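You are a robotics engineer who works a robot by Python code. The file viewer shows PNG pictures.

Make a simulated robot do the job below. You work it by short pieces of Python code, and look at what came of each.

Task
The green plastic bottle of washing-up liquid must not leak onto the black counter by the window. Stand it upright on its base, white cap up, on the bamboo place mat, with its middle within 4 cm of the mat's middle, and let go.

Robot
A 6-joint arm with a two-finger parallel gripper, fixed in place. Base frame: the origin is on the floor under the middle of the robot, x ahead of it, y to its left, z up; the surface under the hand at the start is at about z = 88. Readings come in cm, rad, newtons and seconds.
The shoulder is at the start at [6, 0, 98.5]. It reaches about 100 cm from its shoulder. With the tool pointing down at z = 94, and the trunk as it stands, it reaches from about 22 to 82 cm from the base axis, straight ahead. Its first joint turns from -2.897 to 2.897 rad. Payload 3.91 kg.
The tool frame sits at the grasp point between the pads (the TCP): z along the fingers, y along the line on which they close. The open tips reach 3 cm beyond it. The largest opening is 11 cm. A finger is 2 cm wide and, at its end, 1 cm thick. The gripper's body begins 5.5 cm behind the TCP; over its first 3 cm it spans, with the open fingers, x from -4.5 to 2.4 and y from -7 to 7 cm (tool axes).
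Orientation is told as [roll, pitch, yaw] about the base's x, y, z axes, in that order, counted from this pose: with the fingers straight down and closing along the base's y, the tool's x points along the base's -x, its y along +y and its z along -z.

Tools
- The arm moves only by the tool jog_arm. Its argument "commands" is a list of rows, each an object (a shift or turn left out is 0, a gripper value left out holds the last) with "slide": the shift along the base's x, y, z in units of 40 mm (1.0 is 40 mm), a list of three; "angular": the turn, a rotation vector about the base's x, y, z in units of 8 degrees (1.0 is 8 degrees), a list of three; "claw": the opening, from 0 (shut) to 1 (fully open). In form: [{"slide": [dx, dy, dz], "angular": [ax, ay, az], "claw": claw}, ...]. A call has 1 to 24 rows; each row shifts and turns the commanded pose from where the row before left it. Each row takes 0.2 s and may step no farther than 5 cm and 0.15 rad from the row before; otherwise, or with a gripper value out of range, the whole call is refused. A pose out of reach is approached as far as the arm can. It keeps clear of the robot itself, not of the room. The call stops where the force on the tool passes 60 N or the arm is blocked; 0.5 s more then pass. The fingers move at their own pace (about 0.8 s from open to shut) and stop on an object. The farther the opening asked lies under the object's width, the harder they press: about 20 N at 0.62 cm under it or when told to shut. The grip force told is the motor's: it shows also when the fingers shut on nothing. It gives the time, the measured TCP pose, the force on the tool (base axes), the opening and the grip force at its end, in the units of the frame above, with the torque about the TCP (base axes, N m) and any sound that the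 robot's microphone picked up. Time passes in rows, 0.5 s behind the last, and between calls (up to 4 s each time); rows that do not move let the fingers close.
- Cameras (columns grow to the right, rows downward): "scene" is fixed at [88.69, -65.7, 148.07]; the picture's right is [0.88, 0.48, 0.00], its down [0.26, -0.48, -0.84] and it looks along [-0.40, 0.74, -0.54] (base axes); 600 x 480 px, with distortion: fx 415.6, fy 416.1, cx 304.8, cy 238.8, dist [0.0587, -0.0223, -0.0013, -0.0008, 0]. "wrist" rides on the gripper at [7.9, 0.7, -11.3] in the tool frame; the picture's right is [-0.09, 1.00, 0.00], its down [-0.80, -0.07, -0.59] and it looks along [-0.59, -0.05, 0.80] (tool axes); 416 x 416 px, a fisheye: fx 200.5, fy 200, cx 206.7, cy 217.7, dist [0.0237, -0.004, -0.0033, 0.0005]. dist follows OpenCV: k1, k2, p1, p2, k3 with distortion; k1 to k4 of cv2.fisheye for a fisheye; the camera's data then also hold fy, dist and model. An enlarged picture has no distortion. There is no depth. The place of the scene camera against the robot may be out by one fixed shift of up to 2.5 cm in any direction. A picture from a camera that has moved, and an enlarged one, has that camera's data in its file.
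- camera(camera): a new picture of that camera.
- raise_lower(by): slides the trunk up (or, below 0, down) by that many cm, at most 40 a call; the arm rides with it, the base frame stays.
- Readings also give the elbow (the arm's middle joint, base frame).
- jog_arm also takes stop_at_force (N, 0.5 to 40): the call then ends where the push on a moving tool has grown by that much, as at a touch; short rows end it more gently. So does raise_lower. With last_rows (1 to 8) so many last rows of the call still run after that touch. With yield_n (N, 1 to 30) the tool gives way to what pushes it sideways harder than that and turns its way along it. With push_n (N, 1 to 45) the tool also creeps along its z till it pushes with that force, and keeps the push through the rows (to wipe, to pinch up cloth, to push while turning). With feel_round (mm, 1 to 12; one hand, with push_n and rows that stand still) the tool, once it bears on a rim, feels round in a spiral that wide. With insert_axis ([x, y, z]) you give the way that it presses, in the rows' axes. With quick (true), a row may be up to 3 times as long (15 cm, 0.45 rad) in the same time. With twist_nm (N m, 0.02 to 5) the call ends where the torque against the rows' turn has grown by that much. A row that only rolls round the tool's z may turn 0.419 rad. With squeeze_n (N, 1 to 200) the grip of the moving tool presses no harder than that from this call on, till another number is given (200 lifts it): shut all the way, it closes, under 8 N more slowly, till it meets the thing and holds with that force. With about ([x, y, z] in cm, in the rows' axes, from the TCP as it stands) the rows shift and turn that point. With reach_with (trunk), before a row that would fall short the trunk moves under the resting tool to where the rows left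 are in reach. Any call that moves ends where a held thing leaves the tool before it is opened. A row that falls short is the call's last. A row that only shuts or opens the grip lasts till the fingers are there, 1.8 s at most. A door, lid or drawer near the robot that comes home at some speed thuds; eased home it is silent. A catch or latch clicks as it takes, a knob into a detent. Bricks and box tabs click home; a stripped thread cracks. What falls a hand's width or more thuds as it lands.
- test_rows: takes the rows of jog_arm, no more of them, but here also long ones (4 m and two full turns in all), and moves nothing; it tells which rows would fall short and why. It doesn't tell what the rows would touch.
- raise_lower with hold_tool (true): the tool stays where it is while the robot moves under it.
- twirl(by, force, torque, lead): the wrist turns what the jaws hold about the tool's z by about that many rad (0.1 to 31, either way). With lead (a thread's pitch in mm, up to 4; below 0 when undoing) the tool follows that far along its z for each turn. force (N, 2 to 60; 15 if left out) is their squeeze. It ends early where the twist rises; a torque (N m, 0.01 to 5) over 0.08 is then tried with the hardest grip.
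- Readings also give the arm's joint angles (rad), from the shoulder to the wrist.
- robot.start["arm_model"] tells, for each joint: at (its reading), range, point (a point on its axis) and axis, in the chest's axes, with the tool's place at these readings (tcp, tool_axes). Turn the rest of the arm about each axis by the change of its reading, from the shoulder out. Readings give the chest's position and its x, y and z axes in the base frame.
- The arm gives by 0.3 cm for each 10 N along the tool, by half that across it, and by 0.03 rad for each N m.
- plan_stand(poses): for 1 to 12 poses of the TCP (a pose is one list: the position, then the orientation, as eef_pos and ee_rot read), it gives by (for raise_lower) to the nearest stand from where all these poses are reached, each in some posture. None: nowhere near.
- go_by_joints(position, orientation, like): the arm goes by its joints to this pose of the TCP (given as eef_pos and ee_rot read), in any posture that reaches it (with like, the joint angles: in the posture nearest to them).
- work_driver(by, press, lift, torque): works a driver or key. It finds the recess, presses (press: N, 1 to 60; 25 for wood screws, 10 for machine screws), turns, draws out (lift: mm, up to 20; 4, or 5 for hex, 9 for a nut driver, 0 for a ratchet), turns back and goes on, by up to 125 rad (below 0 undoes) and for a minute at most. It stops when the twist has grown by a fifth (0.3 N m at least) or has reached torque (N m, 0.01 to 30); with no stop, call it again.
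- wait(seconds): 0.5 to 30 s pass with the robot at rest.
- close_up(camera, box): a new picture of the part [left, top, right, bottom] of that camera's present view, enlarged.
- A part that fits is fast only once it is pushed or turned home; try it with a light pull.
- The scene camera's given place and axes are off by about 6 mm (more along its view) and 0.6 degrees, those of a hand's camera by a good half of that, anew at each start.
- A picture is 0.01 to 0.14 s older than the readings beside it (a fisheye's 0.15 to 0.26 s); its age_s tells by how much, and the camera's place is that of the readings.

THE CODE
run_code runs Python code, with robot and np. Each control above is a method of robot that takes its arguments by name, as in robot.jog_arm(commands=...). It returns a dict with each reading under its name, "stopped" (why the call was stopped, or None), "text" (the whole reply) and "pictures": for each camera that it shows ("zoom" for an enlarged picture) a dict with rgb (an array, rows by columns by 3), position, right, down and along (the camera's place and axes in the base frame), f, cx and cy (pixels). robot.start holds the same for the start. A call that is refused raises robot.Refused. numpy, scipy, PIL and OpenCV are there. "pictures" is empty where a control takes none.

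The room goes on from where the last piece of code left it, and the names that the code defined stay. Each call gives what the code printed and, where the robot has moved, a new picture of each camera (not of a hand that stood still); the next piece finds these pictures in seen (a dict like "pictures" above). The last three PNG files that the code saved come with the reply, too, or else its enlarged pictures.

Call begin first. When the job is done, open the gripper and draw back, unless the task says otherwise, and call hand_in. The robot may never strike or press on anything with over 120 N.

Request:
begin()

```text
The code runs in /workdir/runs/start0.
clock: 0.0
eef_pos: [20.5, 29.48, 117.32]
ee_rot: [0.0, 0.001, 0.0]
wrist_force: [-1.4, -0.2, 0.2]
wrist_torque: [-0.01, -0.03, 0.0]
opening: 11.02
finger_force: 0.0
joint angles: [-1.311, 0.023, 0.0, 1.511, 0.0, 1.607, 1.311]
elbow: [4.93, -3.79, 141.66]
trunk travel left (down, up): [-40.0, 14.0]
chest position: [0.03, 0.06, 98.48]
chest axes: [[1.0, 0.0002, 0.0003], [-0.0002, 1.0, -0.0006], [-0.0003, 0.0006, 1.0]]
at 0 s; pictures: scene, wrist
```

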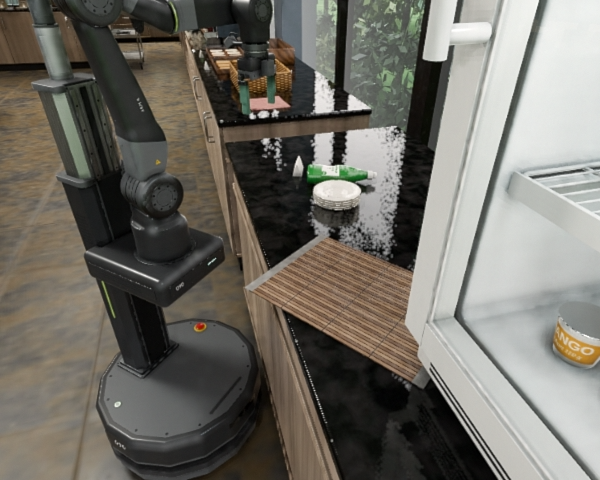

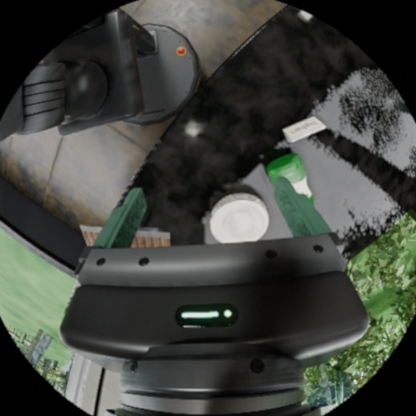

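```python
print(robot.start.keys())
print(robot.start['arm_model'])
for k,v in robot.start['pictures'].items():
    print(k,{a:b for a,b in v.items() if a!='rgb'})
z1=robot.close_up(camera='scene',box=[270,125,410,237])
z2=robot.close_up(camera='scene',box=[220,200,460,400])
z3=robot.close_up(camera='wrist',box=[190,100,350,260])
print(z1['text'])
print({a:b for a,b in z1['pictures']['zoom'].items() if a!='rgb'})
```

```text
dict_keys(['stopped', 'text', 'clock', 'eef_pos', 'ee_rot', 'wrist_force', 'wrist_torque', 'opening', 'finger_force', 'joint angles', 'elbow', 'trunk travel left (down, up)', 'chest position', 'chest axes', 'pictures', 'arm_model'])
{'at': [-1.31057, 0.02234, 0.0, 1.51198, 0.0, 1.60745, 1.31022], 'range': [[-2.86234, 2.86234], [-1.46608, 2.05949], [0.0, 0.0], [0.03491, 2.6529], [-2.86234, 2.86234], [-2.00713, 2.00713], [-3.00197, 3.00197]], 'point': [[6.02, -0.05, -17.99], [6.03, -0.06, 0.01], [6.1, 0.21, 12.91], [5.0, -3.99, 43.11], [8.01, 7.32, 38.54], [20.59, 29.28, 39.44], [20.59, 29.29, 32.44]], 'axis': [[-0.0003, 0.0006, -1.0], [-0.9664, 0.2572, 0.0004], [0.0, 0.0, 0.0], [-0.9664, 0.2572, 0.0004], [0.2571, 0.9657, 0.037], [-0.9664, 0.2572, 0.0003], [-0.0002, 0.0005, -1.0]], 'slides': [False, False, False, False, False, False, False], 'tcp': [20.59, 29.29, 18.94], 'tool_axes': [[-1.0, -0.0004, 0.0002], [-0.0004, 1.0, 0.0005], [-0.0002, 0.0005, -1.0]]}
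scene {'position': array([ 88.69, -65.7 , 148.07]), 'right': array([0.8769, 0.4806, 0.    ]), 'down': array([ 0.2609, -0.4761, -0.8398]), 'along': array([-0.4036,  0.7365, -0.5429]), 'f': 415.6, 'cx': 304.8, 'cy': 238.8, 'fy': 416.1, 'dist': array([ 0.0587, -0.0223, -0.0013, -0.0008,  0.    ]), 'model': 'radial', 'age_s': 0.025}
wrist {'position': array([ 12.6 ,  30.15, 128.63]), 'right': array([ 8.710e-02,  9.962e-01, -8.000e-04]), 'down': array([ 0.8013, -0.0696,  0.5942]), 'along': array([ 0.5919, -0.0524, -0.8044]), 'f': 200.5, 'cx': 206.7, 'cy': 217.7, 'fy': 200.0, 'dist': array([ 0.0237, -0.004 , -0.0033,  0.0005]), 'model': 'fisheye', 'age_s': 0.195}
4.30 times; it has an f, cx and cy of its own
{'position': array([ 88.69, -65.7 , 148.07]), 'right': array([0.8769, 0.4806, 0.    ]), 'down': array([ 0.2609, -0.4761, -0.8398]), 'along': array([-0.4036,  0.7365, -0.5429]), 'f': 1785.3, 'cx': 149.2, 'cy': 485.9, 'age_s': 0.025}
at 0 s; pictures: 002_zoom.png, 003_zoom.png, 004_zoom.png
```

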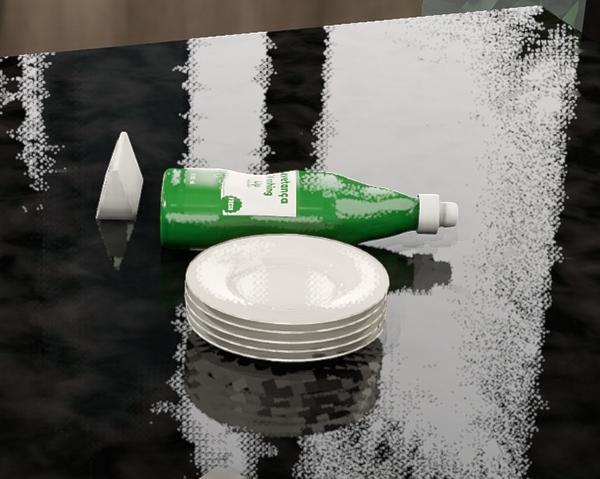

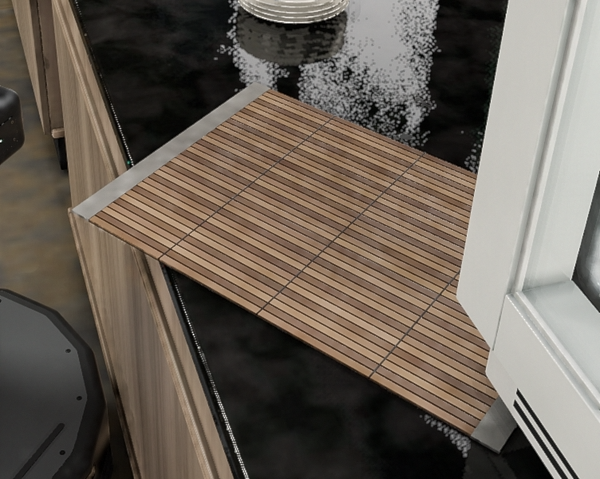

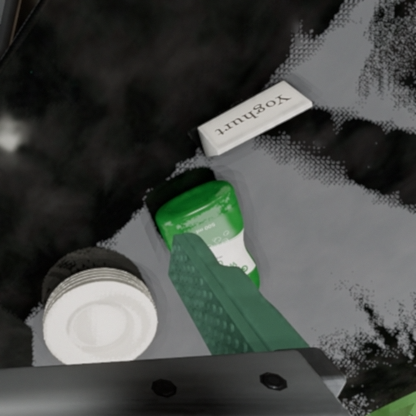

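```python
import cv2
from PIL import Image
from scipy.spatial.transform import Rotation as Rot
np.set_printoptions(precision=2,suppress=True,linewidth=150)
def ray(c,u,v):
    K=np.array([[c['f'],0,c['cx']],[0,c.get('fy',c['f']),c['cy']],[0,0,1.]])
    p=np.array([[[u,v]]],float)
    m=c.get('model')
    if m=='fisheye':
        x,y=cv2.fisheye.undistortPoints(p,K,np.array(c['dist'],float))[0,0]
    elif m=='radial':
        x,y=cv2.undistortPoints(p,K,np.array(c['dist'],float))[0,0]
    else:
        x,y=(u-c['cx'])/c['f'],(v-c['cy'])/c['f']
    d=x*np.array(c['right'])+y*np.array(c['down'])+np.array(c['along'])
    return np.array(c['position']),d/np.linalg.norm(d)
def onz(c,u,v,z):
    o,d=ray(c,u,v); return o+d*(z-o[2])/d[2]
def proj(c,P):
    P=np.atleast_2d(np.array(P,float))-c['position']
    Q=np.stack([P@c['right'],P@c['down'],P@c['along']],1)
    K=np.array([[c['f'],0,c['cx']],[0,c.get('fy',c['f']),c['cy']],[0,0,1.]])
    m=c.get('model')
    if m=='fisheye':
        return cv2.fisheye.projectPoints(Q[None],np.zeros(3),np.zeros(3),K,np.array(c['dist'],float))[0][0]
    return cv2.projectPoints(Q,np.zeros(3),np.zeros(3),K,np.array(c['dist'],float) if m=='radial' else np.zeros(5))[0][:,0]
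def tri(*obs):
    A=np.zeros((3,3));b=np.zeros(3);R=[]
    for c,u,v in obs:
        o,d=ray(c,u,v);M=np.eye(3)-np.outer(d,d);A+=M;b+=M@o;R.append((o,M))
    P=np.linalg.solve(A,b)
    return P,[round(float(np.linalg.norm(M@(P-o))),2) for o,M in R]
S0=robot.start['pictures']['scene'];W0=robot.start['pictures']['wrist']
Z1=z1['pictures']['zoom'];Z2=z2['pictures']['zoom'];Z3=z3['pictures']['zoom']
print('bottle base',onz(Z1,163,210,90.5),'cap',onz(Z1,458,214,90.5))
print('plates',onz(Z1,287,280,92),onz(Z1,185,280,92),onz(Z1,389,280,92))
print('card',onz(Z1,96,219,88),onz(Z1,135,220,88),onz(Z1,143,178,88))
for n,p in dict(a=(72,210),b=(255,82),c=(500,453)).items(): print('mat',n,onz(Z2,*p,88.3))
print('fridge',onz(S0,430,372,88),onz(S0,510,480,88))
print('counter',onz(S0,226,143,88),onz(S0,396,126,88),onz(S0,345,479,88))
print('plates tri',tri((Z1,287,280),(Z3,100,322)))
print('wrist: card',onz(Z3,207,157,88),onz(Z3,313,105,88),'bottle',onz(Z3,195,200,90.5))
```

```text
bottle base [27.77 47.71 90.5 ] cap [48.23 58.06 90.5 ]
plates [42.68 38.45 92.  ] [36.38 35.   92.  ] [48.98 41.9  92.  ]
card [21.22 48.49 88.  ] [24.08 49.83 88.  ] [20.54 57.58 88.  ]
mat a [42.13 -8.62 88.3 ]
mat b [46.97 19.5  88.3 ]
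mat c [ 84.35 -16.03  88.3 ]
fridge [ 84.32 -11.61  88.  ] [ 98.58 -24.52  88.  ]
counter [-18.94  63.57  88.  ] [ 35.13 118.01  88.  ] [ 78.6  -35.59  88.  ]
plates tri (array([42.54, 36.26, 92.06]), [1.29, 1.29])
wrist: card [24.14 46.54 88.  ] [20.26 55.64 88.  ] bottle [27.56 45.06 90.5 ]
at 0 s; pictures: none, as the robot has not moved
```

```python
R0=np.diag([-1.,1,-1])
def Rof(rpy): return Rot.from_euler('xyz',rpy).as_matrix()@R0
def rpyof(R): return Rot.from_matrix(R@R0.T).as_euler('xyz')
last=robot.start
def show(r):
    print('pos',np.array(r['eef_pos']),'rpy deg',np.degrees(r['ee_rot']),'F',r['wrist_force'],'T',r['wrist_torque'],'open',r['opening'],'ff',r['finger_force'],'stopped',r['stopped'])
    print('  q',r['joint angles'],'elbow',r['elbow'],'chest',r['chest position'])
def mkrows(p0,Ra,p1,Rb,step=3.0,astep=0.1,claw=None,ease=True):
    d=np.array(p1,float)-np.array(p0,float); rv=Rot.from_matrix(Rb@Ra.T).as_rotvec()
    n=max(1,int(np.ceil(max(np.linalg.norm(d)/step,np.linalg.norm(rv)/astep))))
    w=np.ones(n)
    if ease and n>=3: w=np.r_[0.33,0.67,np.ones(n-2),0.67,0.33]
    w=w/w.sum()
    rows=[]
    for k in w:
        r={'slide':[float(x) for x in d*k/4],'angular':[float(x) for x in np.degrees(rv)*k/8]}
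        if claw is not None: r['claw']=claw
        rows.append(r)
    return rows
def run(rows,**kw):
    global last
    for i in range(0,len(rows),24):
        last=robot.jog_arm(commands=rows[i:i+24],**kw)
        if last['stopped']: break
    show(last); return last
def move(p,R=None,step=3.0,astep=0.1,claw=None,**kw):
    Ra=Rof(last['ee_rot'])
    return run(mkrows(last['eef_pos'],Ra,p,Ra if R is None else R,step,astep,claw),**kw)
def Rdown(yaw,pitch=0): return Rof([0,np.radians(pitch),np.radians(yaw)])
r=move([44,54,116],Rdown(27))
print(r['text'])
```

```text
pos [ 43.99  53.94 115.97] rpy deg [-0.23  0.06 27.1 ] F [0.0, 0.9, 0.7] T [0.02, -0.03, 0.02] open 11.02 ff 0.0 stopped None
  q [-1.056, 0.867, 0.0, 0.384, -0.002, 1.89, 0.583] elbow [20.38, 25.78, 129.95] chest [-0.01, 0.17, 98.47]
clock: 4.0
eef_pos: [43.99, 53.94, 115.97]
ee_rot: [-0.004, 0.001, 0.473]
wrist_force: [0.0, 0.9, 0.7]
wrist_torque: [0.02, -0.03, 0.02]
opening: 11.02
finger_force: 0.0
joint angles: [-1.056, 0.867, 0.0, 0.384, -0.002, 1.89, 0.583]
elbow: [20.38, 25.78, 129.95]
joints allow a turn about the tool's z of: [2.269, -3.491]
trunk travel left (down, up): [-40.0, 14.0]
chest position: [-0.01, 0.17, 98.47]
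chest axes: [[1.0, 0.0, -0.0007], [0.0, 1.0, -0.002], [0.0007, 0.002, 1.0]]
at 4 s; pictures: scene, wrist
```

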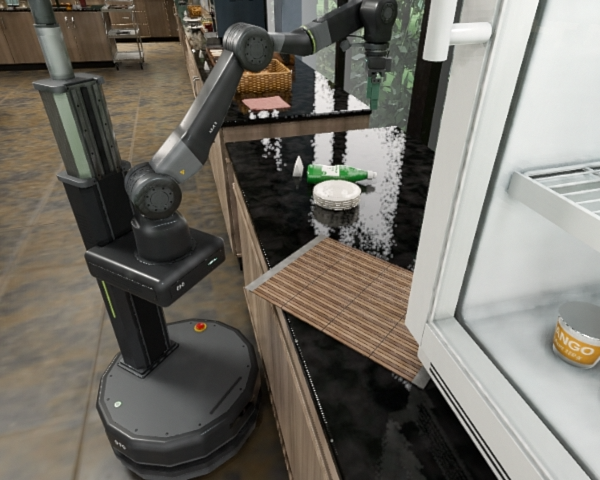

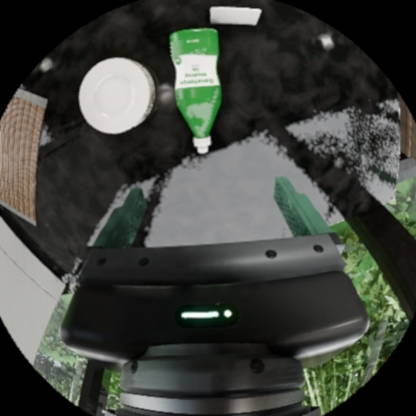

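```python
from PIL import ImageDraw
W1=seen['wrist'];S1=seen['scene']
z=robot.close_up(camera='wrist',box=[120,0,290,170]);Z4=z['pictures']['zoom']
def ortho(c,x0,x1,y0,y1,z,s=16,name=None,grid=5):
    xs=np.arange(x0,x1,1/s);ys=np.arange(y1,y0,-1/s)
    X,Y=np.meshgrid(xs,ys);P=np.stack([X.ravel(),Y.ravel(),np.full(X.size,z)],1)
    uv=proj(c,P).reshape(*X.shape,2).astype(np.float32)
    im=Image.fromarray(cv2.remap(c['rgb'],uv[...,0],uv[...,1],cv2.INTER_CUBIC))
    d=ImageDraw.Draw(im)
    for x in range(int(np.ceil(x0/grid)*grid),int(x1)+1,grid):
        d.text(((x-x0)*s+2,2),str(x),fill=(255,255,0))
        for y in range(int(np.ceil(y0/grid)*grid),int(y1)+1,grid):
            u,v=(x-x0)*s,(y1-y)*s
            d.line([u-3,v,u+3,v],fill=(255,0,0));d.line([u,v-3,u,v+3],fill=(255,0,0))
    for y in range(int(np.ceil(y0/grid)*grid),int(y1)+1,grid): d.text((2,(y1-y)*s+2),str(y),fill=(255,255,0))
    if name: im.save(name)
    return im
ortho(Z4,18,56,32,66,90.3,20,'o1.png')
Image.fromarray(Z4['rgb']).resize((832,832),Image.BICUBIC).save('z4.png')
```

```text
at 4 s; pictures: o1.png, z4.png
```

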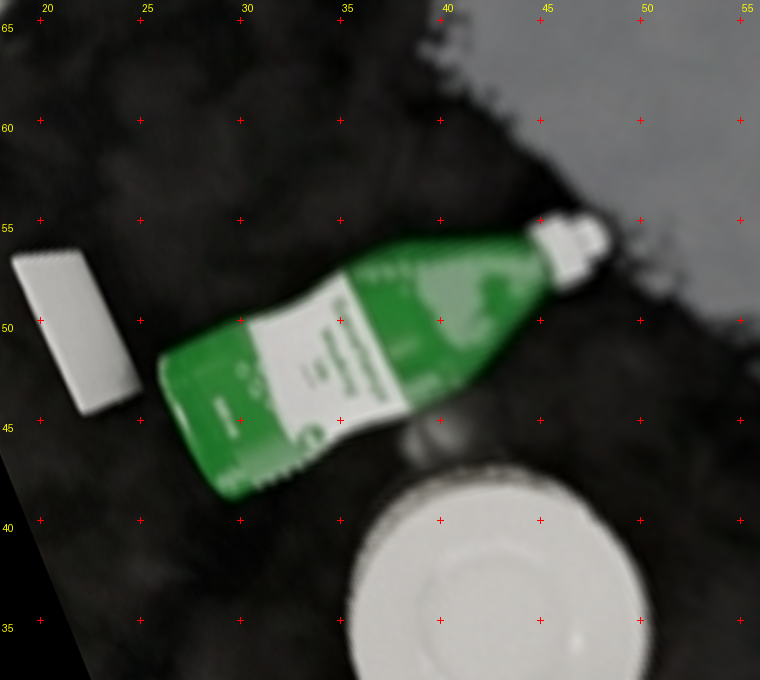

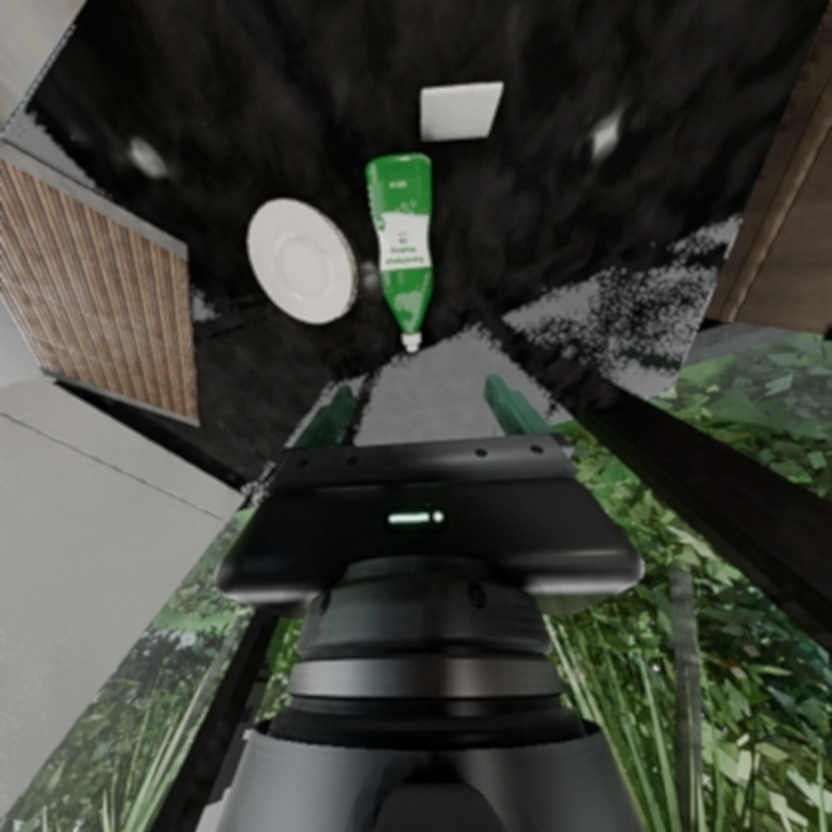

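```python
r=move([57,28,116],Rdown(35))
W2=robot.camera(camera='wrist')['pictures']['wrist']
r=move([68,8,117],Rdown(45))
W3=robot.camera(camera='wrist')['pictures']['wrist']
ortho(W3,35,100,-30,35,88.3,12,'o2.png')
```

```text
pos [ 57.03  27.93 116.05] rpy deg [ 0.46  0.23 34.95] F [0.4, 0.0, 0.4] T [0.02, -0.02, -0.01] open 11.02 ff 0.0 stopped None
  q [-0.611, 0.632, 0.0, 0.785, 0.007, 1.726, 0.0] elbow [23.48, 12.36, 136.18] chest [0.15, 0.09, 98.51]
pos [ 68.     8.13 117.18] rpy deg [-0.06 -0.06 44.92] F [-0.1, -0.6, 0.9] T [0.03, 0.01, -0.01] open 11.02 ff 0.0 stopped None
  q [-0.234, 0.759, 0.0, 0.545, 0.0, 1.834, -0.55] elbow [31.23, 6.06, 133.2] chest [0.15, 0.18, 98.37]
at 9 s; pictures: scene, wrist, o2.png
```

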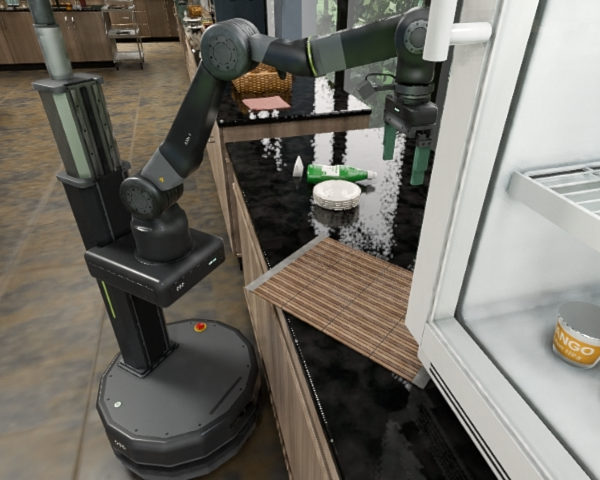

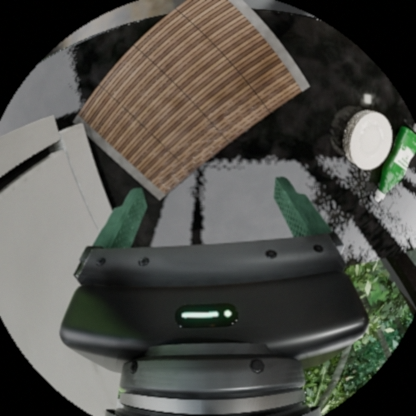

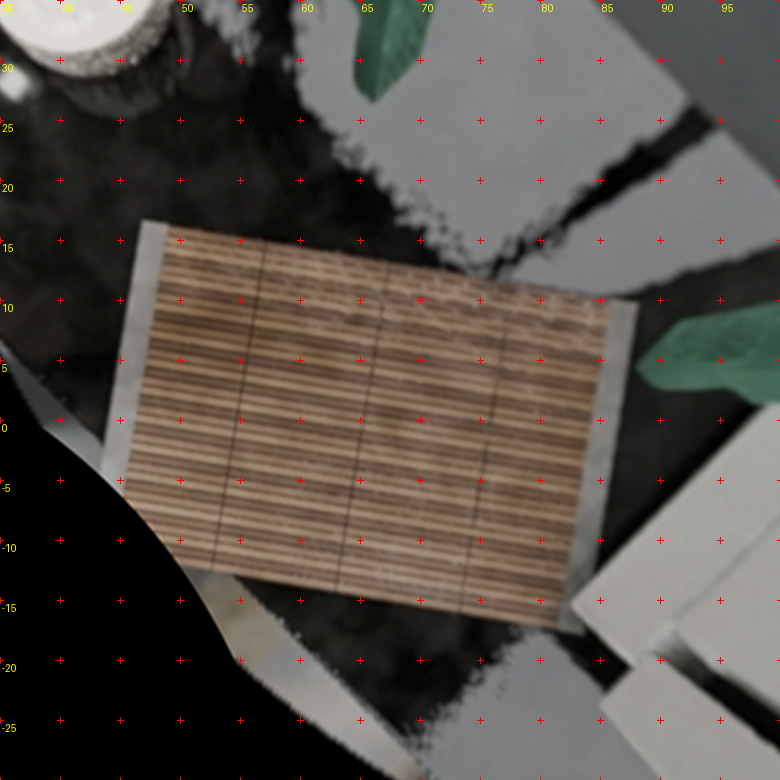

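```python
a=ortho(W2,18,56,32,66,90.3,12); b=ortho(W3,18,56,32,66,90.3,12); c=ortho(W1,18,56,32,66,90.3,12); d=ortho(S0,18,56,32,66,90.3,12)
im=Image.new('RGB',(a.width*2,a.height*2))
for i,x in enumerate([c,a,b,d]): im.paste(x,((i%2)*a.width,(i//2)*a.height))
im.save('o3.png')
ortho(W2,35,100,-30,35,88.3,12,'o4.png')
```

```text
at 9 s; pictures: o3.png, o4.png
```

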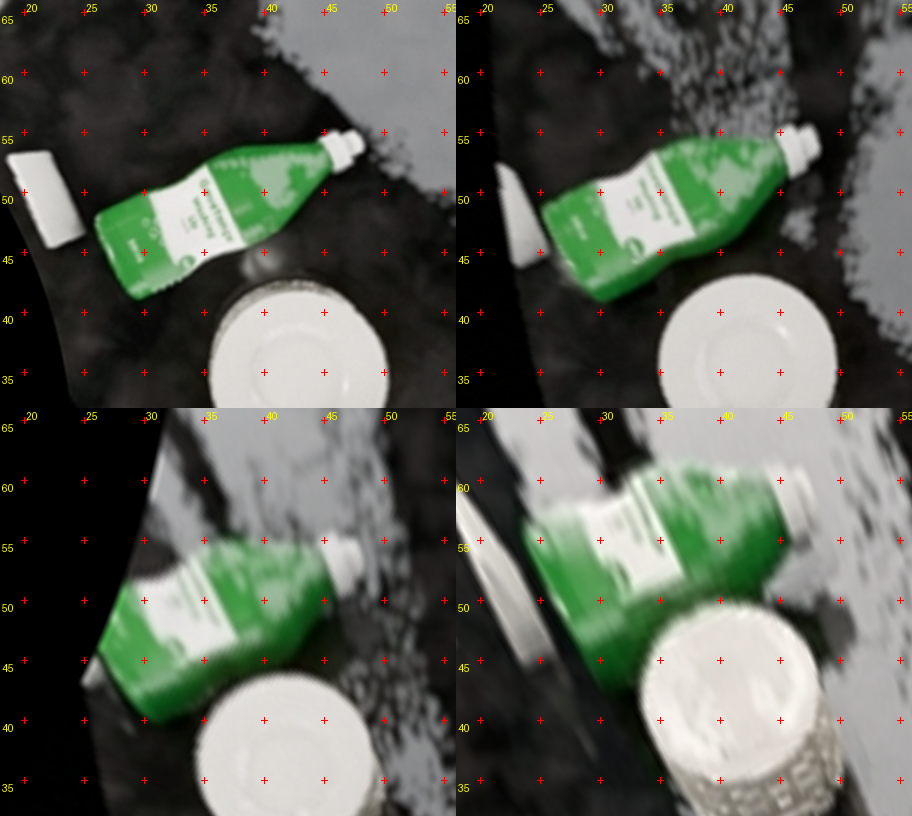

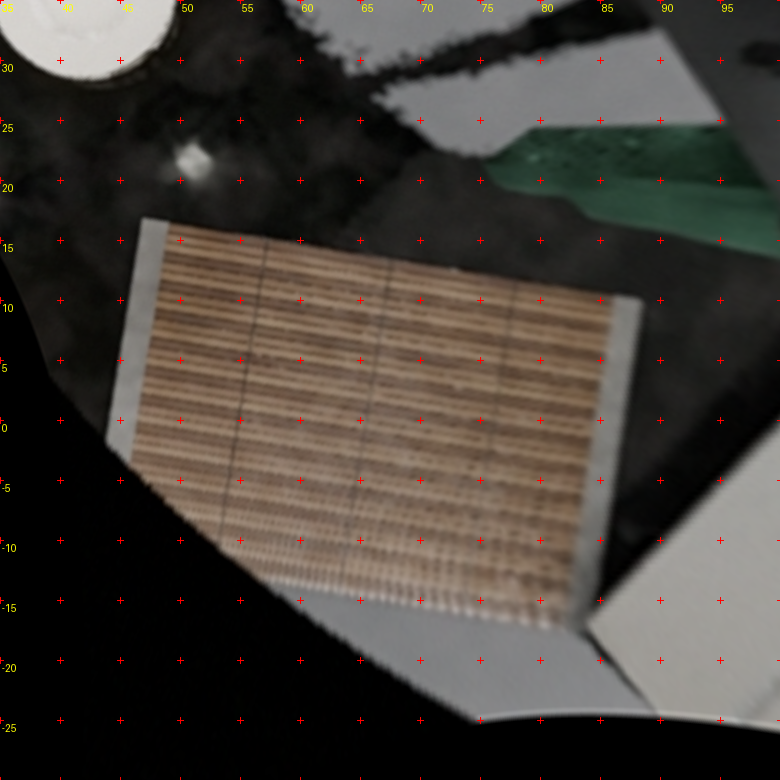

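```python
z=robot.close_up(camera='scene',box=[325,50,475,190]);Z5=z['pictures']['zoom']
av=np.array([np.cos(np.radians(25)),np.sin(np.radians(25)),0])
th=28
Rg=Rdown(25,th); print('tool z',Rg[:,2],'tool x',Rg[:,0])
Rp=Rdown(45,th-90); print('place tool z',Rp[:,2],Rp[:,0])
print(robot.plan_stand(poses=[[35,48,91.6,*rpyof(Rg)],[35,48,108,*rpyof(Rg)],[64.3,-1.5,96.8,*rpyof(Rp)],[64.3,-1.5,106,*rpyof(Rp)],[56,-9.5,103,*rpyof(Rp)]])['text'])
# kinematic model
am=robot.start['arm_model']
def fk(q,chest=np.array([0.03,0.06,98.48])):
    T=np.eye(4);pts=[]
    for i in range(7):
        ax=np.array(am['axis'][i]);p=np.array(am['point'][i])
        pts.append((T@np.r_[p,1])[:3]+chest)
        if np.linalg.norm(ax)<.5: continue
        Ri=Rot.from_rotvec(ax/np.linalg.norm(ax)*(q[i]-am['at'][i])).as_matrix()
        Ti=np.eye(4);Ti[:3,:3]=Ri;Ti[:3,3]=p-Ri@p;T=T@Ti
    return (T@np.r_[am['tcp'],1])[:3]+chest,T[:3,:3]@np.array(am['tool_axes']).T,np.array(pts)
print(fk(last['joint angles'])[0],last['eef_pos'],np.degrees(rpyof(fk(last['joint angles'])[1])))
from scipy.optimize import least_squares
def ik(p,R,q0,chest=np.array([0.03,0.06,98.48])):
    idx=[0,1,3,4,5,6]
    def f(x):
        q=np.zeros(7);q[idx]=x;P,Rr,_=fk(q,chest)
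        return np.r_[P-p,30*Rot.from_matrix(Rr@R.T).as_rotvec()]
    s=least_squares(f,np.array(q0)[idx]);q=np.zeros(7);q[idx]=s.x;return q,s.cost
from scipy.spatial.transform import Slerp
def simpath(wps,q0,n=6):
    q=np.array(q0)
    for (p0,Ra),(p1,Rb) in zip(wps[:-1],wps[1:]):
        sl=Slerp([0,1],Rot.from_matrix([Ra,Rb]))
        for t in np.linspace(0,1,n+1)[1:]:
            p=np.array(p0)*(1-t)+np.array(p1)*t
            q,c=ik(p,sl(t).as_matrix(),q);pts=fk(q)[2]
            print(p,q,'c%.2f'%c,'elb',pts[3],'wr',pts[5])
        print()
simpath([([35,48,91.6],Rg),([35,48,110],Rg),([52,30,110],Rdown(45,0)),([64.3,-1.5,106],Rp),([64.3,-1.5,96.8],Rp),([56,-9.5,103],Rp)],[-1.056, 0.867, 0.0, 0.384, -0.002, 1.89, 0.583],4)
```

```text
tool z [-0.43 -0.2  -0.88] tool x [-0.8  -0.37  0.47]
place tool z [ 0.62  0.62 -0.47] [-0.33 -0.33 -0.88]
by: 10.0
[ 67.98   8.05 117.28] [68.0, 8.13, 117.18] [-0.08 -0.19 44.92]
[35.  48.  96.2] [-1.04  0.9   0.    0.91  0.27  1.74  0.6 ] c0.00 elb [ 21.44  26.33 129.22] wr [ 43.71  52.07 114.3 ]
[ 35.   48.  100.8] [-1.04  0.86  0.    0.85  0.28  1.84  0.63] c0.00 elb [ 20.79  25.19 130.46] wr [ 43.72  52.07 118.9 ]
[ 35.   48.  105.4] [-1.04  0.82  0.    0.77  0.29  1.94  0.66] c0.00 elb [ 20.28  24.3  131.37] wr [ 43.72  52.07 123.5 ]
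[ 35.  48. 110.] [-1.04  0.8   0.    0.68  0.31  2.05  0.69] c0.00 elb [ 19.95  23.72 131.93] wr [ 43.72  52.07 128.1 ]

[ 39.25  43.5  110.  ] [-0.97  0.73  0.    0.8   0.18  1.93  0.48] c0.00 elb [ 20.09  20.58 133.9 ] wr [ 45.77  46.91 129.14]
[ 43.5  39.  110. ] [-0.89  0.66  0.    0.91  0.09  1.8   0.29] c0.00 elb [ 20.18  17.51 135.48] wr [ 47.8   41.49 129.89]
[ 47.75  34.5  110.  ] [-0.8   0.61  0.    1.    0.03  1.66  0.1 ] c0.00 elb [ 20.27  14.64 136.67] wr [ 49.86  35.85 130.35]
[ 52.  30. 110.] [-0.7   0.57  0.    1.06 -0.    1.52 -0.09] c0.00 elb [ 20.48  12.06 137.49] wr [ 51.99  30.   130.5 ]

[ 55.08  22.12 109.  ] [-0.52  0.43  0.    1.29  0.08  1.16 -0.29] c0.00 elb [ 17.79   6.66 139.63] wr [ 51.19  18.25 128.75]
[ 58.15  14.25 108.  ] [-0.29  0.38  0.    1.42  0.32  0.89 -0.64] c0.00 elb [ 16.72   3.14 140.33] wr [ 50.67   6.79 125.57]
[ 61.22   6.38 107.  ] [-0.01  0.41  0.    1.43  0.77  0.82 -1.18] c0.00 elb [ 18.52   0.13 139.95] wr [ 50.7   -4.13 121.11]
[ 64.3  -1.5 106. ] [ 0.26  0.53  0.    1.38  1.2   0.95 -1.66] c0.00 elb [ 22.86  -4.41 138.14] wr [ 51.49 -14.29 115.62]

[ 64.3  -1.5 103.7] [ 0.26  0.56  0.    1.41  1.24  0.94 -1.73] c0.00 elb [ 24.12  -4.83 137.54] wr [ 51.49 -14.29 113.32]
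[ 64.3  -1.5 101.4] [ 0.27  0.6   0.    1.42  1.28  0.93 -1.79] c0.00 elb [ 25.45  -5.28 136.83] wr [ 51.49 -14.29 111.02]
[64.3 -1.5 99.1] [ 0.27  0.64  0.    1.44  1.32  0.92 -1.86] c0.00 elb [ 26.83  -5.77 136.03] wr [ 51.49 -14.29 108.72]
[64.3 -1.5 96.8] [ 0.28  0.68  0.    1.45  1.35  0.91 -1.92] c0.00 elb [ 28.26  -6.29 135.12] wr [ 51.49 -14.29 106.42]

[62.22 -3.5  98.35] [ 0.32  0.63  0.    1.48  1.32  0.95 -1.92] c0.00 elb [ 26.19  -6.8  136.21] wr [ 49.42 -16.29 107.97]
[60.15 -5.5  99.9 ] [ 0.38  0.58  0.    1.51  1.29  1.   -1.9 ] c0.00 elb [ 24.14  -7.18 137.16] wr [ 47.34 -18.29 109.52]
[ 58.08  -7.5  101.45] [ 0.43  0.54  0.    1.53  1.26  1.06 -1.89] c0.00 elb [ 22.13  -7.43 137.99] wr [ 45.27 -20.29 111.07]
[ 56.   -9.5 103. ] [ 0.49  0.5   0.    1.54  1.22  1.11 -1.88] c0.00 elb [ 20.22  -7.56 138.7 ] wr [ 43.19 -22.29 112.62]
at 9 s; pictures: scene, wrist, 013_zoom.png
```

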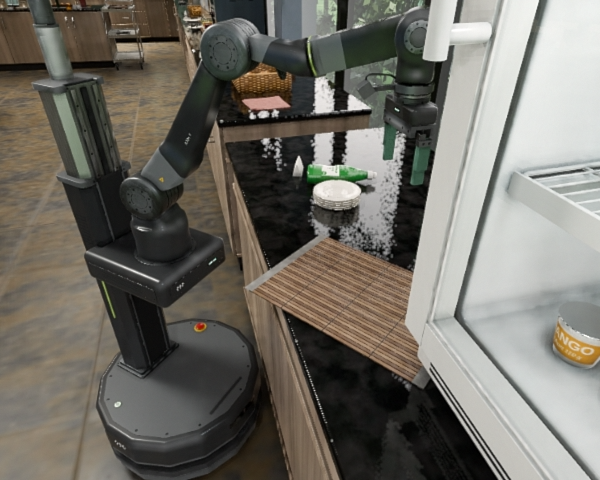

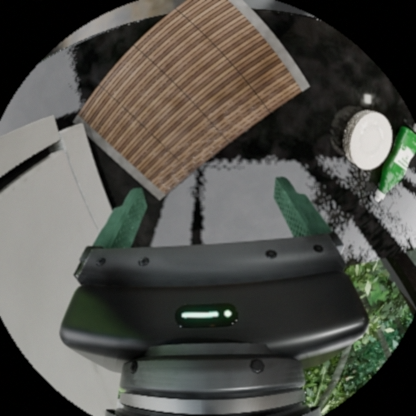

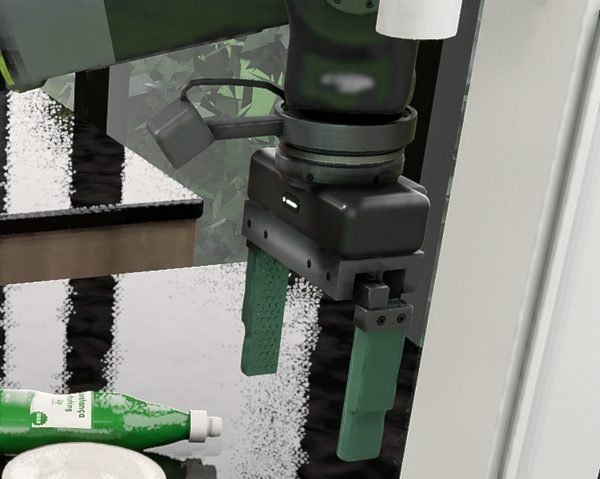

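```python
th=25
Rg=Rdown(25,th)
r=move([48,38,114],Rdown(28,0))
r=move([40,50.4,104],Rdown(25,8))
W4=robot.camera(camera='wrist')['pictures']['wrist']
ortho(W4,20,52,36,60,90.3,26,'o5.png')
```

```text
pos [ 47.95  37.95 113.85] rpy deg [-0.23 -0.17 27.9 ] F [-0.7, -0.1, -0.5] T [-0.02, -0.02, 0.06] open 11.02 ff 0.1 stopped None
  q [-0.852, 0.586, 0.0, 0.916, -0.003, 1.635, 0.361] elbow [18.9, 14.75, 137.1] chest [0.1, 0.1, 98.48]
pos [ 40.09  50.27 104.19] rpy deg [-0.29  8.02 24.98] F [-0.2, -0.1, -0.7] T [0.02, 0.0, 0.02] open 11.02 ff 0.2 stopped None
  q [-1.056, 0.791, 0.0, 0.84, 0.079, 1.623, 0.618] elbow [19.3, 23.63, 132.17] chest [0.09, 0.14, 98.48]
at 15 s; pictures: scene, wrist, o5.png
```

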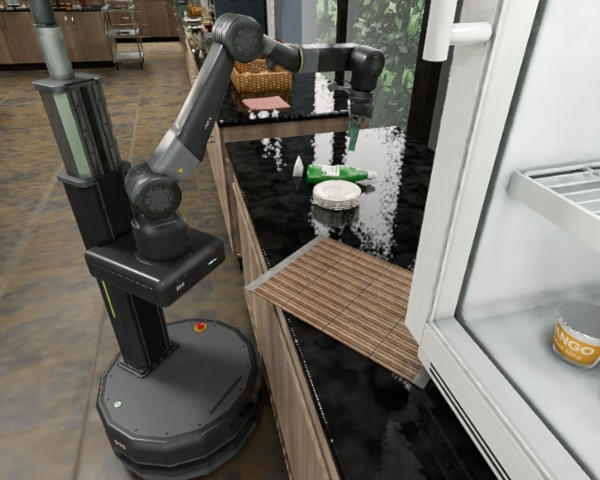

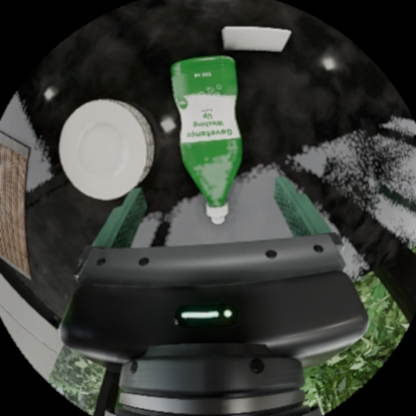

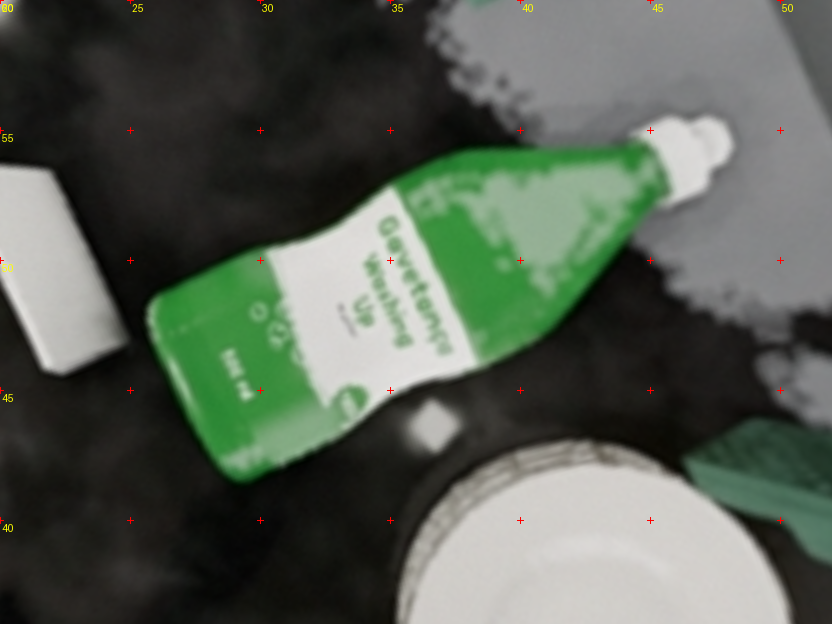

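```python
def framev(c,o,ang,z,s0,s1,t0,t1,s=30,name=None):
    a=np.array([np.cos(np.radians(ang)),np.sin(np.radians(ang)),0]);b=np.array([-a[1],a[0],0])
    ss=np.arange(s0,s1,1/s);tt=np.arange(t1,t0,-1/s);Sg,Tg=np.meshgrid(ss,tt)
    P=np.array([o[0],o[1],z])+Sg.reshape(-1,1)*a+Tg.reshape(-1,1)*b
    uv=proj(c,P).reshape(*Sg.shape,2).astype(np.float32)
    arr=cv2.remap(c['rgb'],uv[...,0],uv[...,1],cv2.INTER_CUBIC)
    im=Image.fromarray(arr);d=ImageDraw.Draw(im)
    for x in range(int(s0),int(s1)+1):
        d.text(((x-s0)*s+2,2),str(x),fill=(255,255,0))
        for y in range(int(t0),int(t1)+1): d.point([((x-s0)*s+i,(t1-y)*s+j) for i in(0,1) for j in (0,1)],fill=(255,0,0))
    for y in range(int(t0),int(t1)+1): d.text((2,(t1-y)*s),str(y),fill=(255,255,0))
    if name: im.save(name)
    return arr,ss,tt
arr,ss,tt=framev(W4,[27.3,44.9],25.8,90.3,-3,25,-10,7,30,'f1.png')
A=arr.astype(int);m=(A[...,1]>70)
for s_ in np.arange(1,15,1.):
    i=np.argmin(abs(ss-s_));j0=np.argmin(abs(tt));col=m[:,i]&(abs(tt)<4.6)
    js=np.where(col)[0];print(s_,round(tt[js[0]],2),round(tt[js[-1]],2),'w',round(tt[js[0]]-tt[js[-1]],2),'mid',round((tt[js[0]]+tt[js[-1]])/2,2))
print(W4['position'])
```

```text
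1.0 3.9 -3.97 w 7.87 mid -0.03
2.0 3.93 -4.07 w 8.0 mid -0.07
3.0 3.93 -4.03 w 7.97 mid -0.05
4.0 3.9 -4.07 w 7.97 mid -0.08
5.0 3.8 -3.97 w 7.77 mid -0.08
6.0 3.57 -3.73 w 7.3 mid -0.08
7.0 3.43 -4.6 w 8.03 mid -0.58
8.0 3.43 -4.6 w 8.03 mid -0.58
9.0 3.67 -3.83 w 7.5 mid -0.08
10.0 3.87 -4.0 w 7.87 mid -0.07
11.0 3.93 -4.03 w 7.97 mid -0.05
12.0 3.93 -4.0 w 7.93 mid -0.03
13.0 3.83 -3.93 w 7.77 mid -0.05
14.0 3.6 -3.63 w 7.23 mid -0.02
[ 34.12  48.38 116.59]
at 15 s; pictures: f1.png
```

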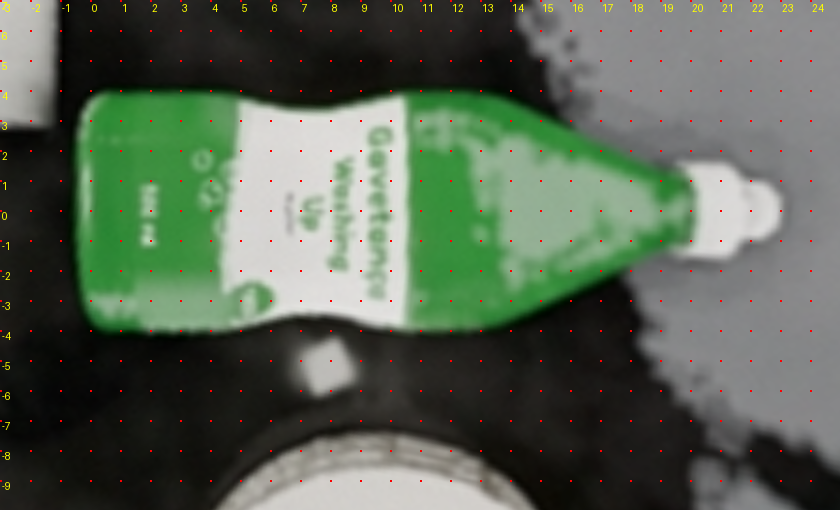

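```python
ang=25.8;av=np.array([np.cos(np.radians(ang)),np.sin(np.radians(ang)),0]);bv=np.array([-av[1],av[0],0])
B0=np.array([27.3,44.9,0])
G=B0+8.2*av-0.03*bv
Rg=Rdown(ang,th)
r=move(G+[0,0,97.5],Rg,step=1.5,astep=0.06,claw=9.6/11)
r=move(G+[0,0,96.8],Rg,step=1.5,astep=0.06)
W5=robot.camera(camera='wrist')['pictures']['wrist']
framev(W5,[27.3,44.9],25.8,90.3,-3,25,-10,9,30,'f1.png');print(G)
```

```text
pos [34.7  48.28 97.45] rpy deg [ 0.4  25.21 25.95] F [-0.1, 0.1, -0.2] T [0.03, 0.02, 0.0] open 9.59 ff 0.0 stopped None
  q [-1.058, 0.862, 0.0, 0.925, 0.253, 1.714, 0.595] elbow [20.3, 25.36, 130.08] chest [0.09, 0.15, 98.48]
pos [34.63 48.62 96.86] rpy deg [-0.11 24.81 25.67] F [0.3, -0.9, -0.5] T [0.03, 0.01, 0.02] open 9.59 ff 0.0 stopped None
  q [-1.063, 0.871, 0.0, 0.925, 0.243, 1.702, 0.602] elbow [20.49, 25.81, 129.89] chest [0.16, 0.2, 98.44]
[34.7  48.44  0.  ]
at 17 s; pictures: scene, wrist, f1.png
```

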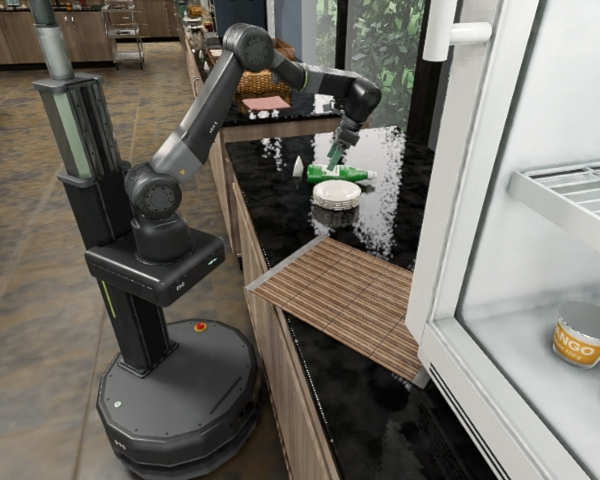

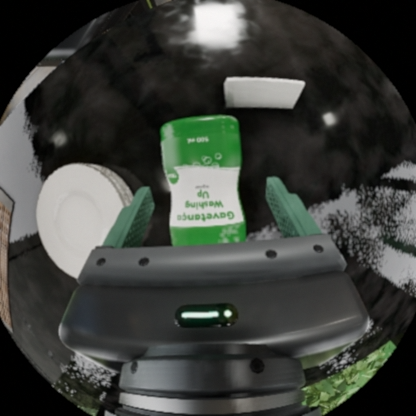

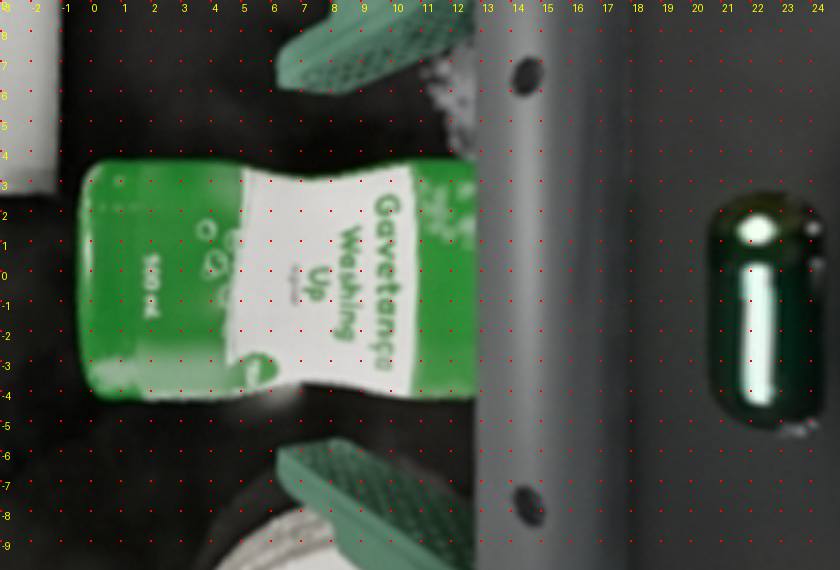

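```python
G=B0+8.1*av-0.3*bv
r=move(G+[0,0,95.5],Rg,step=1.0,astep=0.06)
r=move(G+[0,0,91.8],Rg,step=0.5,astep=0.06,stop_at_force=6)
W6=robot.camera(camera='wrist')['pictures']['wrist']
framev(W6,[27.3,44.9],25.8,90.3,-3,25,-10,9,30,'f1.png');print(G)
z=robot.close_up(camera='scene',box=[285,125,395,213]);Image.fromarray(z['pictures']['zoom']['rgb']).save('z.png')
```

```text
pos [34.79 48.15 95.55] rpy deg [ 0.23 24.81 26.01] F [0.3, 0.7, 0.1] T [0.0, 0.01, -0.01] open 9.59 ff 0.0 stopped None
  q [-1.056, 0.876, 0.0, 0.958, 0.246, 1.665, 0.581] elbow [20.74, 25.8, 129.98] chest [0.16, 0.19, 98.44]
pos [34.69 48.21 91.75] rpy deg [-0.06 25.21 25.67] F [0.1, 0.5, 0.2] T [0.0, -0.04, -0.02] open 9.59 ff 0.0 stopped None
  q [-1.058, 0.922, 0.0, 0.988, 0.244, 1.599, 0.569] elbow [21.19, 27.44, 128.37] chest [0.17, 0.2, 98.44]
[34.72 48.16  0.  ]
at 21 s; pictures: scene, wrist, f1.png, z.png
```

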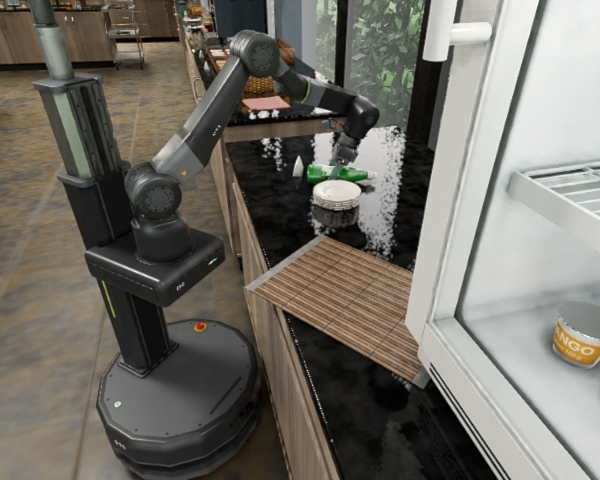

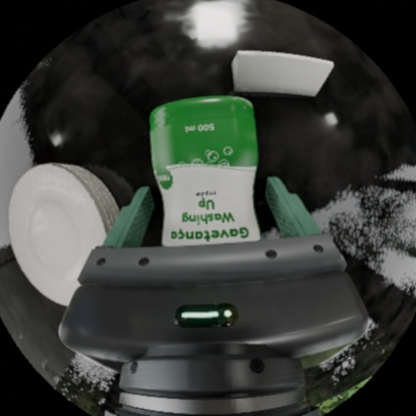

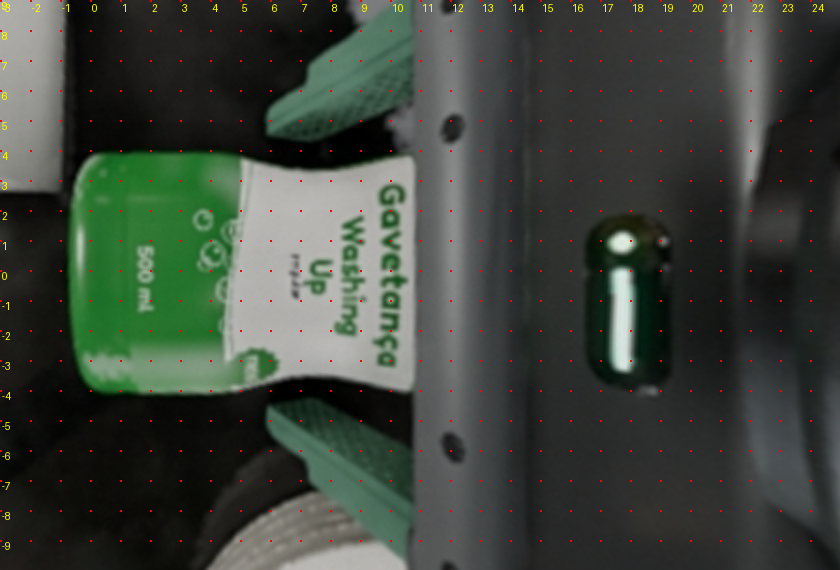

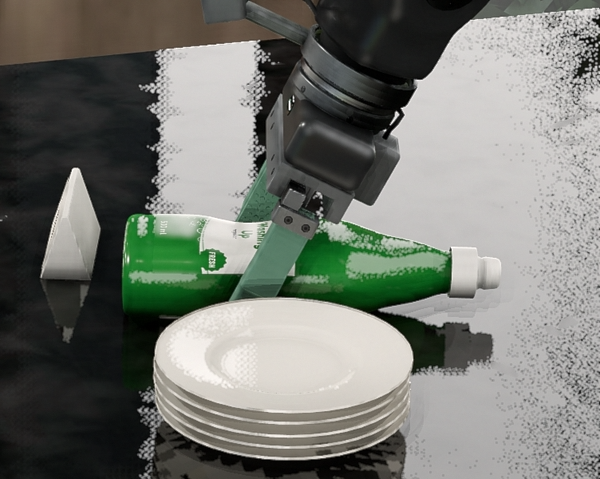

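```python
rows=[{'claw':c/11} for c in (9.0,8.4,7.9,7.5)]+[{'claw':7.5/11}]
r=run(rows)
r=run([{'claw':0.0},{'claw':0.0},{},{}],squeeze_n=22)
print(r['text'])
z=robot.close_up(camera='scene',box=[285,125,395,213]);Image.fromarray(z['pictures']['zoom']['rgb']).save('z.png')
```

```text
pos [34.71 48.18 91.76] rpy deg [-0.17 25.38 25.78] F [0.4, 0.2, -0.1] T [0.03, -0.02, -0.01] open 7.51 ff 0.0 stopped None
  q [-1.058, 0.923, 0.0, 0.984, 0.244, 1.604, 0.569] elbow [21.39, 27.33, 128.22] chest [0.17, 0.19, 98.44]
pos [34.67 48.18 91.79] rpy deg [-0.06 25.04 25.95] F [-1.0, 1.9, 0.3] T [0.1, -0.03, 0.02] open 7.12 ff 20.3 stopped None
  q [-1.059, 0.92, 0.0, 0.991, 0.243, 1.595, 0.567] elbow [21.1, 27.38, 128.7] chest [0.16, 0.21, 98.44]
clock: 23.9
eef_pos: [34.67, 48.18, 91.79]
ee_rot: [-0.001, 0.437, 0.453]
wrist_force: [-1.0, 1.9, 0.3]
mean force: [-0.47, 0.89, -0.11]
wrist_torque: [0.1, -0.03, 0.02]
opening: 7.12
finger_force: 20.3
joint angles: [-1.059, 0.92, 0.0, 0.991, 0.243, 1.595, 0.567]
elbow: [21.1, 27.38, 128.7]
joints allow a turn about the tool's z of: [2.443, -3.491]
trunk travel left (down, up): [-40.0, 14.0]
chest position: [0.16, 0.21, 98.44]
chest axes: [[1.0, 0.0, -0.0006], [0.0, 1.0, -0.0021], [0.0006, 0.0021, 1.0]]
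at 24 s; pictures: scene, wrist, z.png
```

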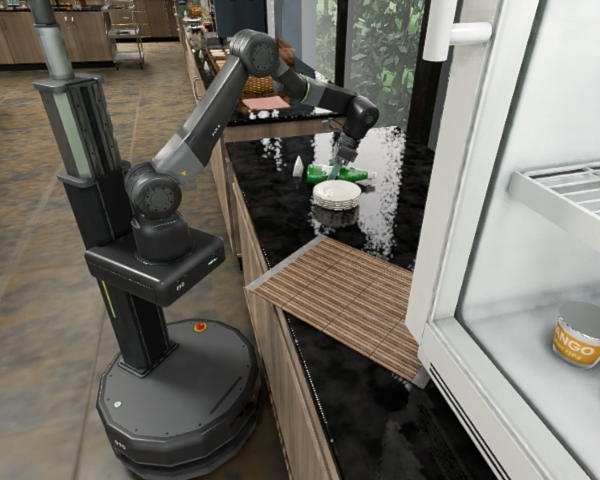

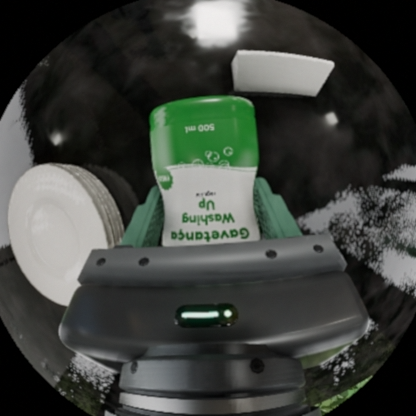

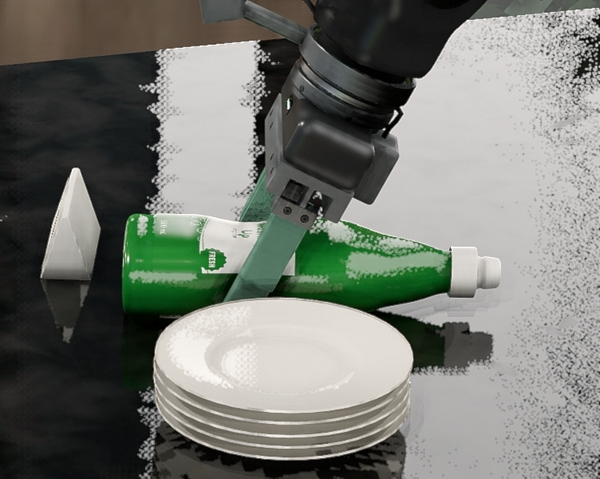

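```python
W7=seen['wrist'];Pg=np.array(last['eef_pos']);Rgm=Rof(last['ee_rot'])
r=move(Pg+0.3*av+[0,0,3],Rg,step=0.6)
r=robot.wait(seconds=1);last=r;show(r);print(r.get('mean force'))
z=robot.close_up(camera='scene',box=[285,115,395,203]);Image.fromarray(z['pictures']['zoom']['rgb']).save('z.png')
```

```text
pos [34.99 48.36 94.71] rpy deg [-0.23 25.15 25.78] F [-0.8, 0.2, -6.0] T [-0.06, 0.01, 0.0] open 7.12 ff 20.3 stopped None
  q [-1.056, 0.892, 0.0, 0.949, 0.243, 1.665, 0.583] elbow [21.02, 26.39, 129.46] chest [0.18, 0.22, 98.44]
pos [34.84 48.28 94.73] rpy deg [-0.23 25.27 25.78] F [0.2, 0.1, -4.5] T [-0.06, 0.05, -0.02] open 7.12 ff 20.1 stopped None
  q [-1.056, 0.892, 0.0, 0.949, 0.243, 1.665, 0.583] elbow [21.02, 26.39, 129.46] chest [0.19, 0.22, 98.44]
[-0.04, -0.05, -5.48]
at 27 s; pictures: scene, wrist, z.png
```

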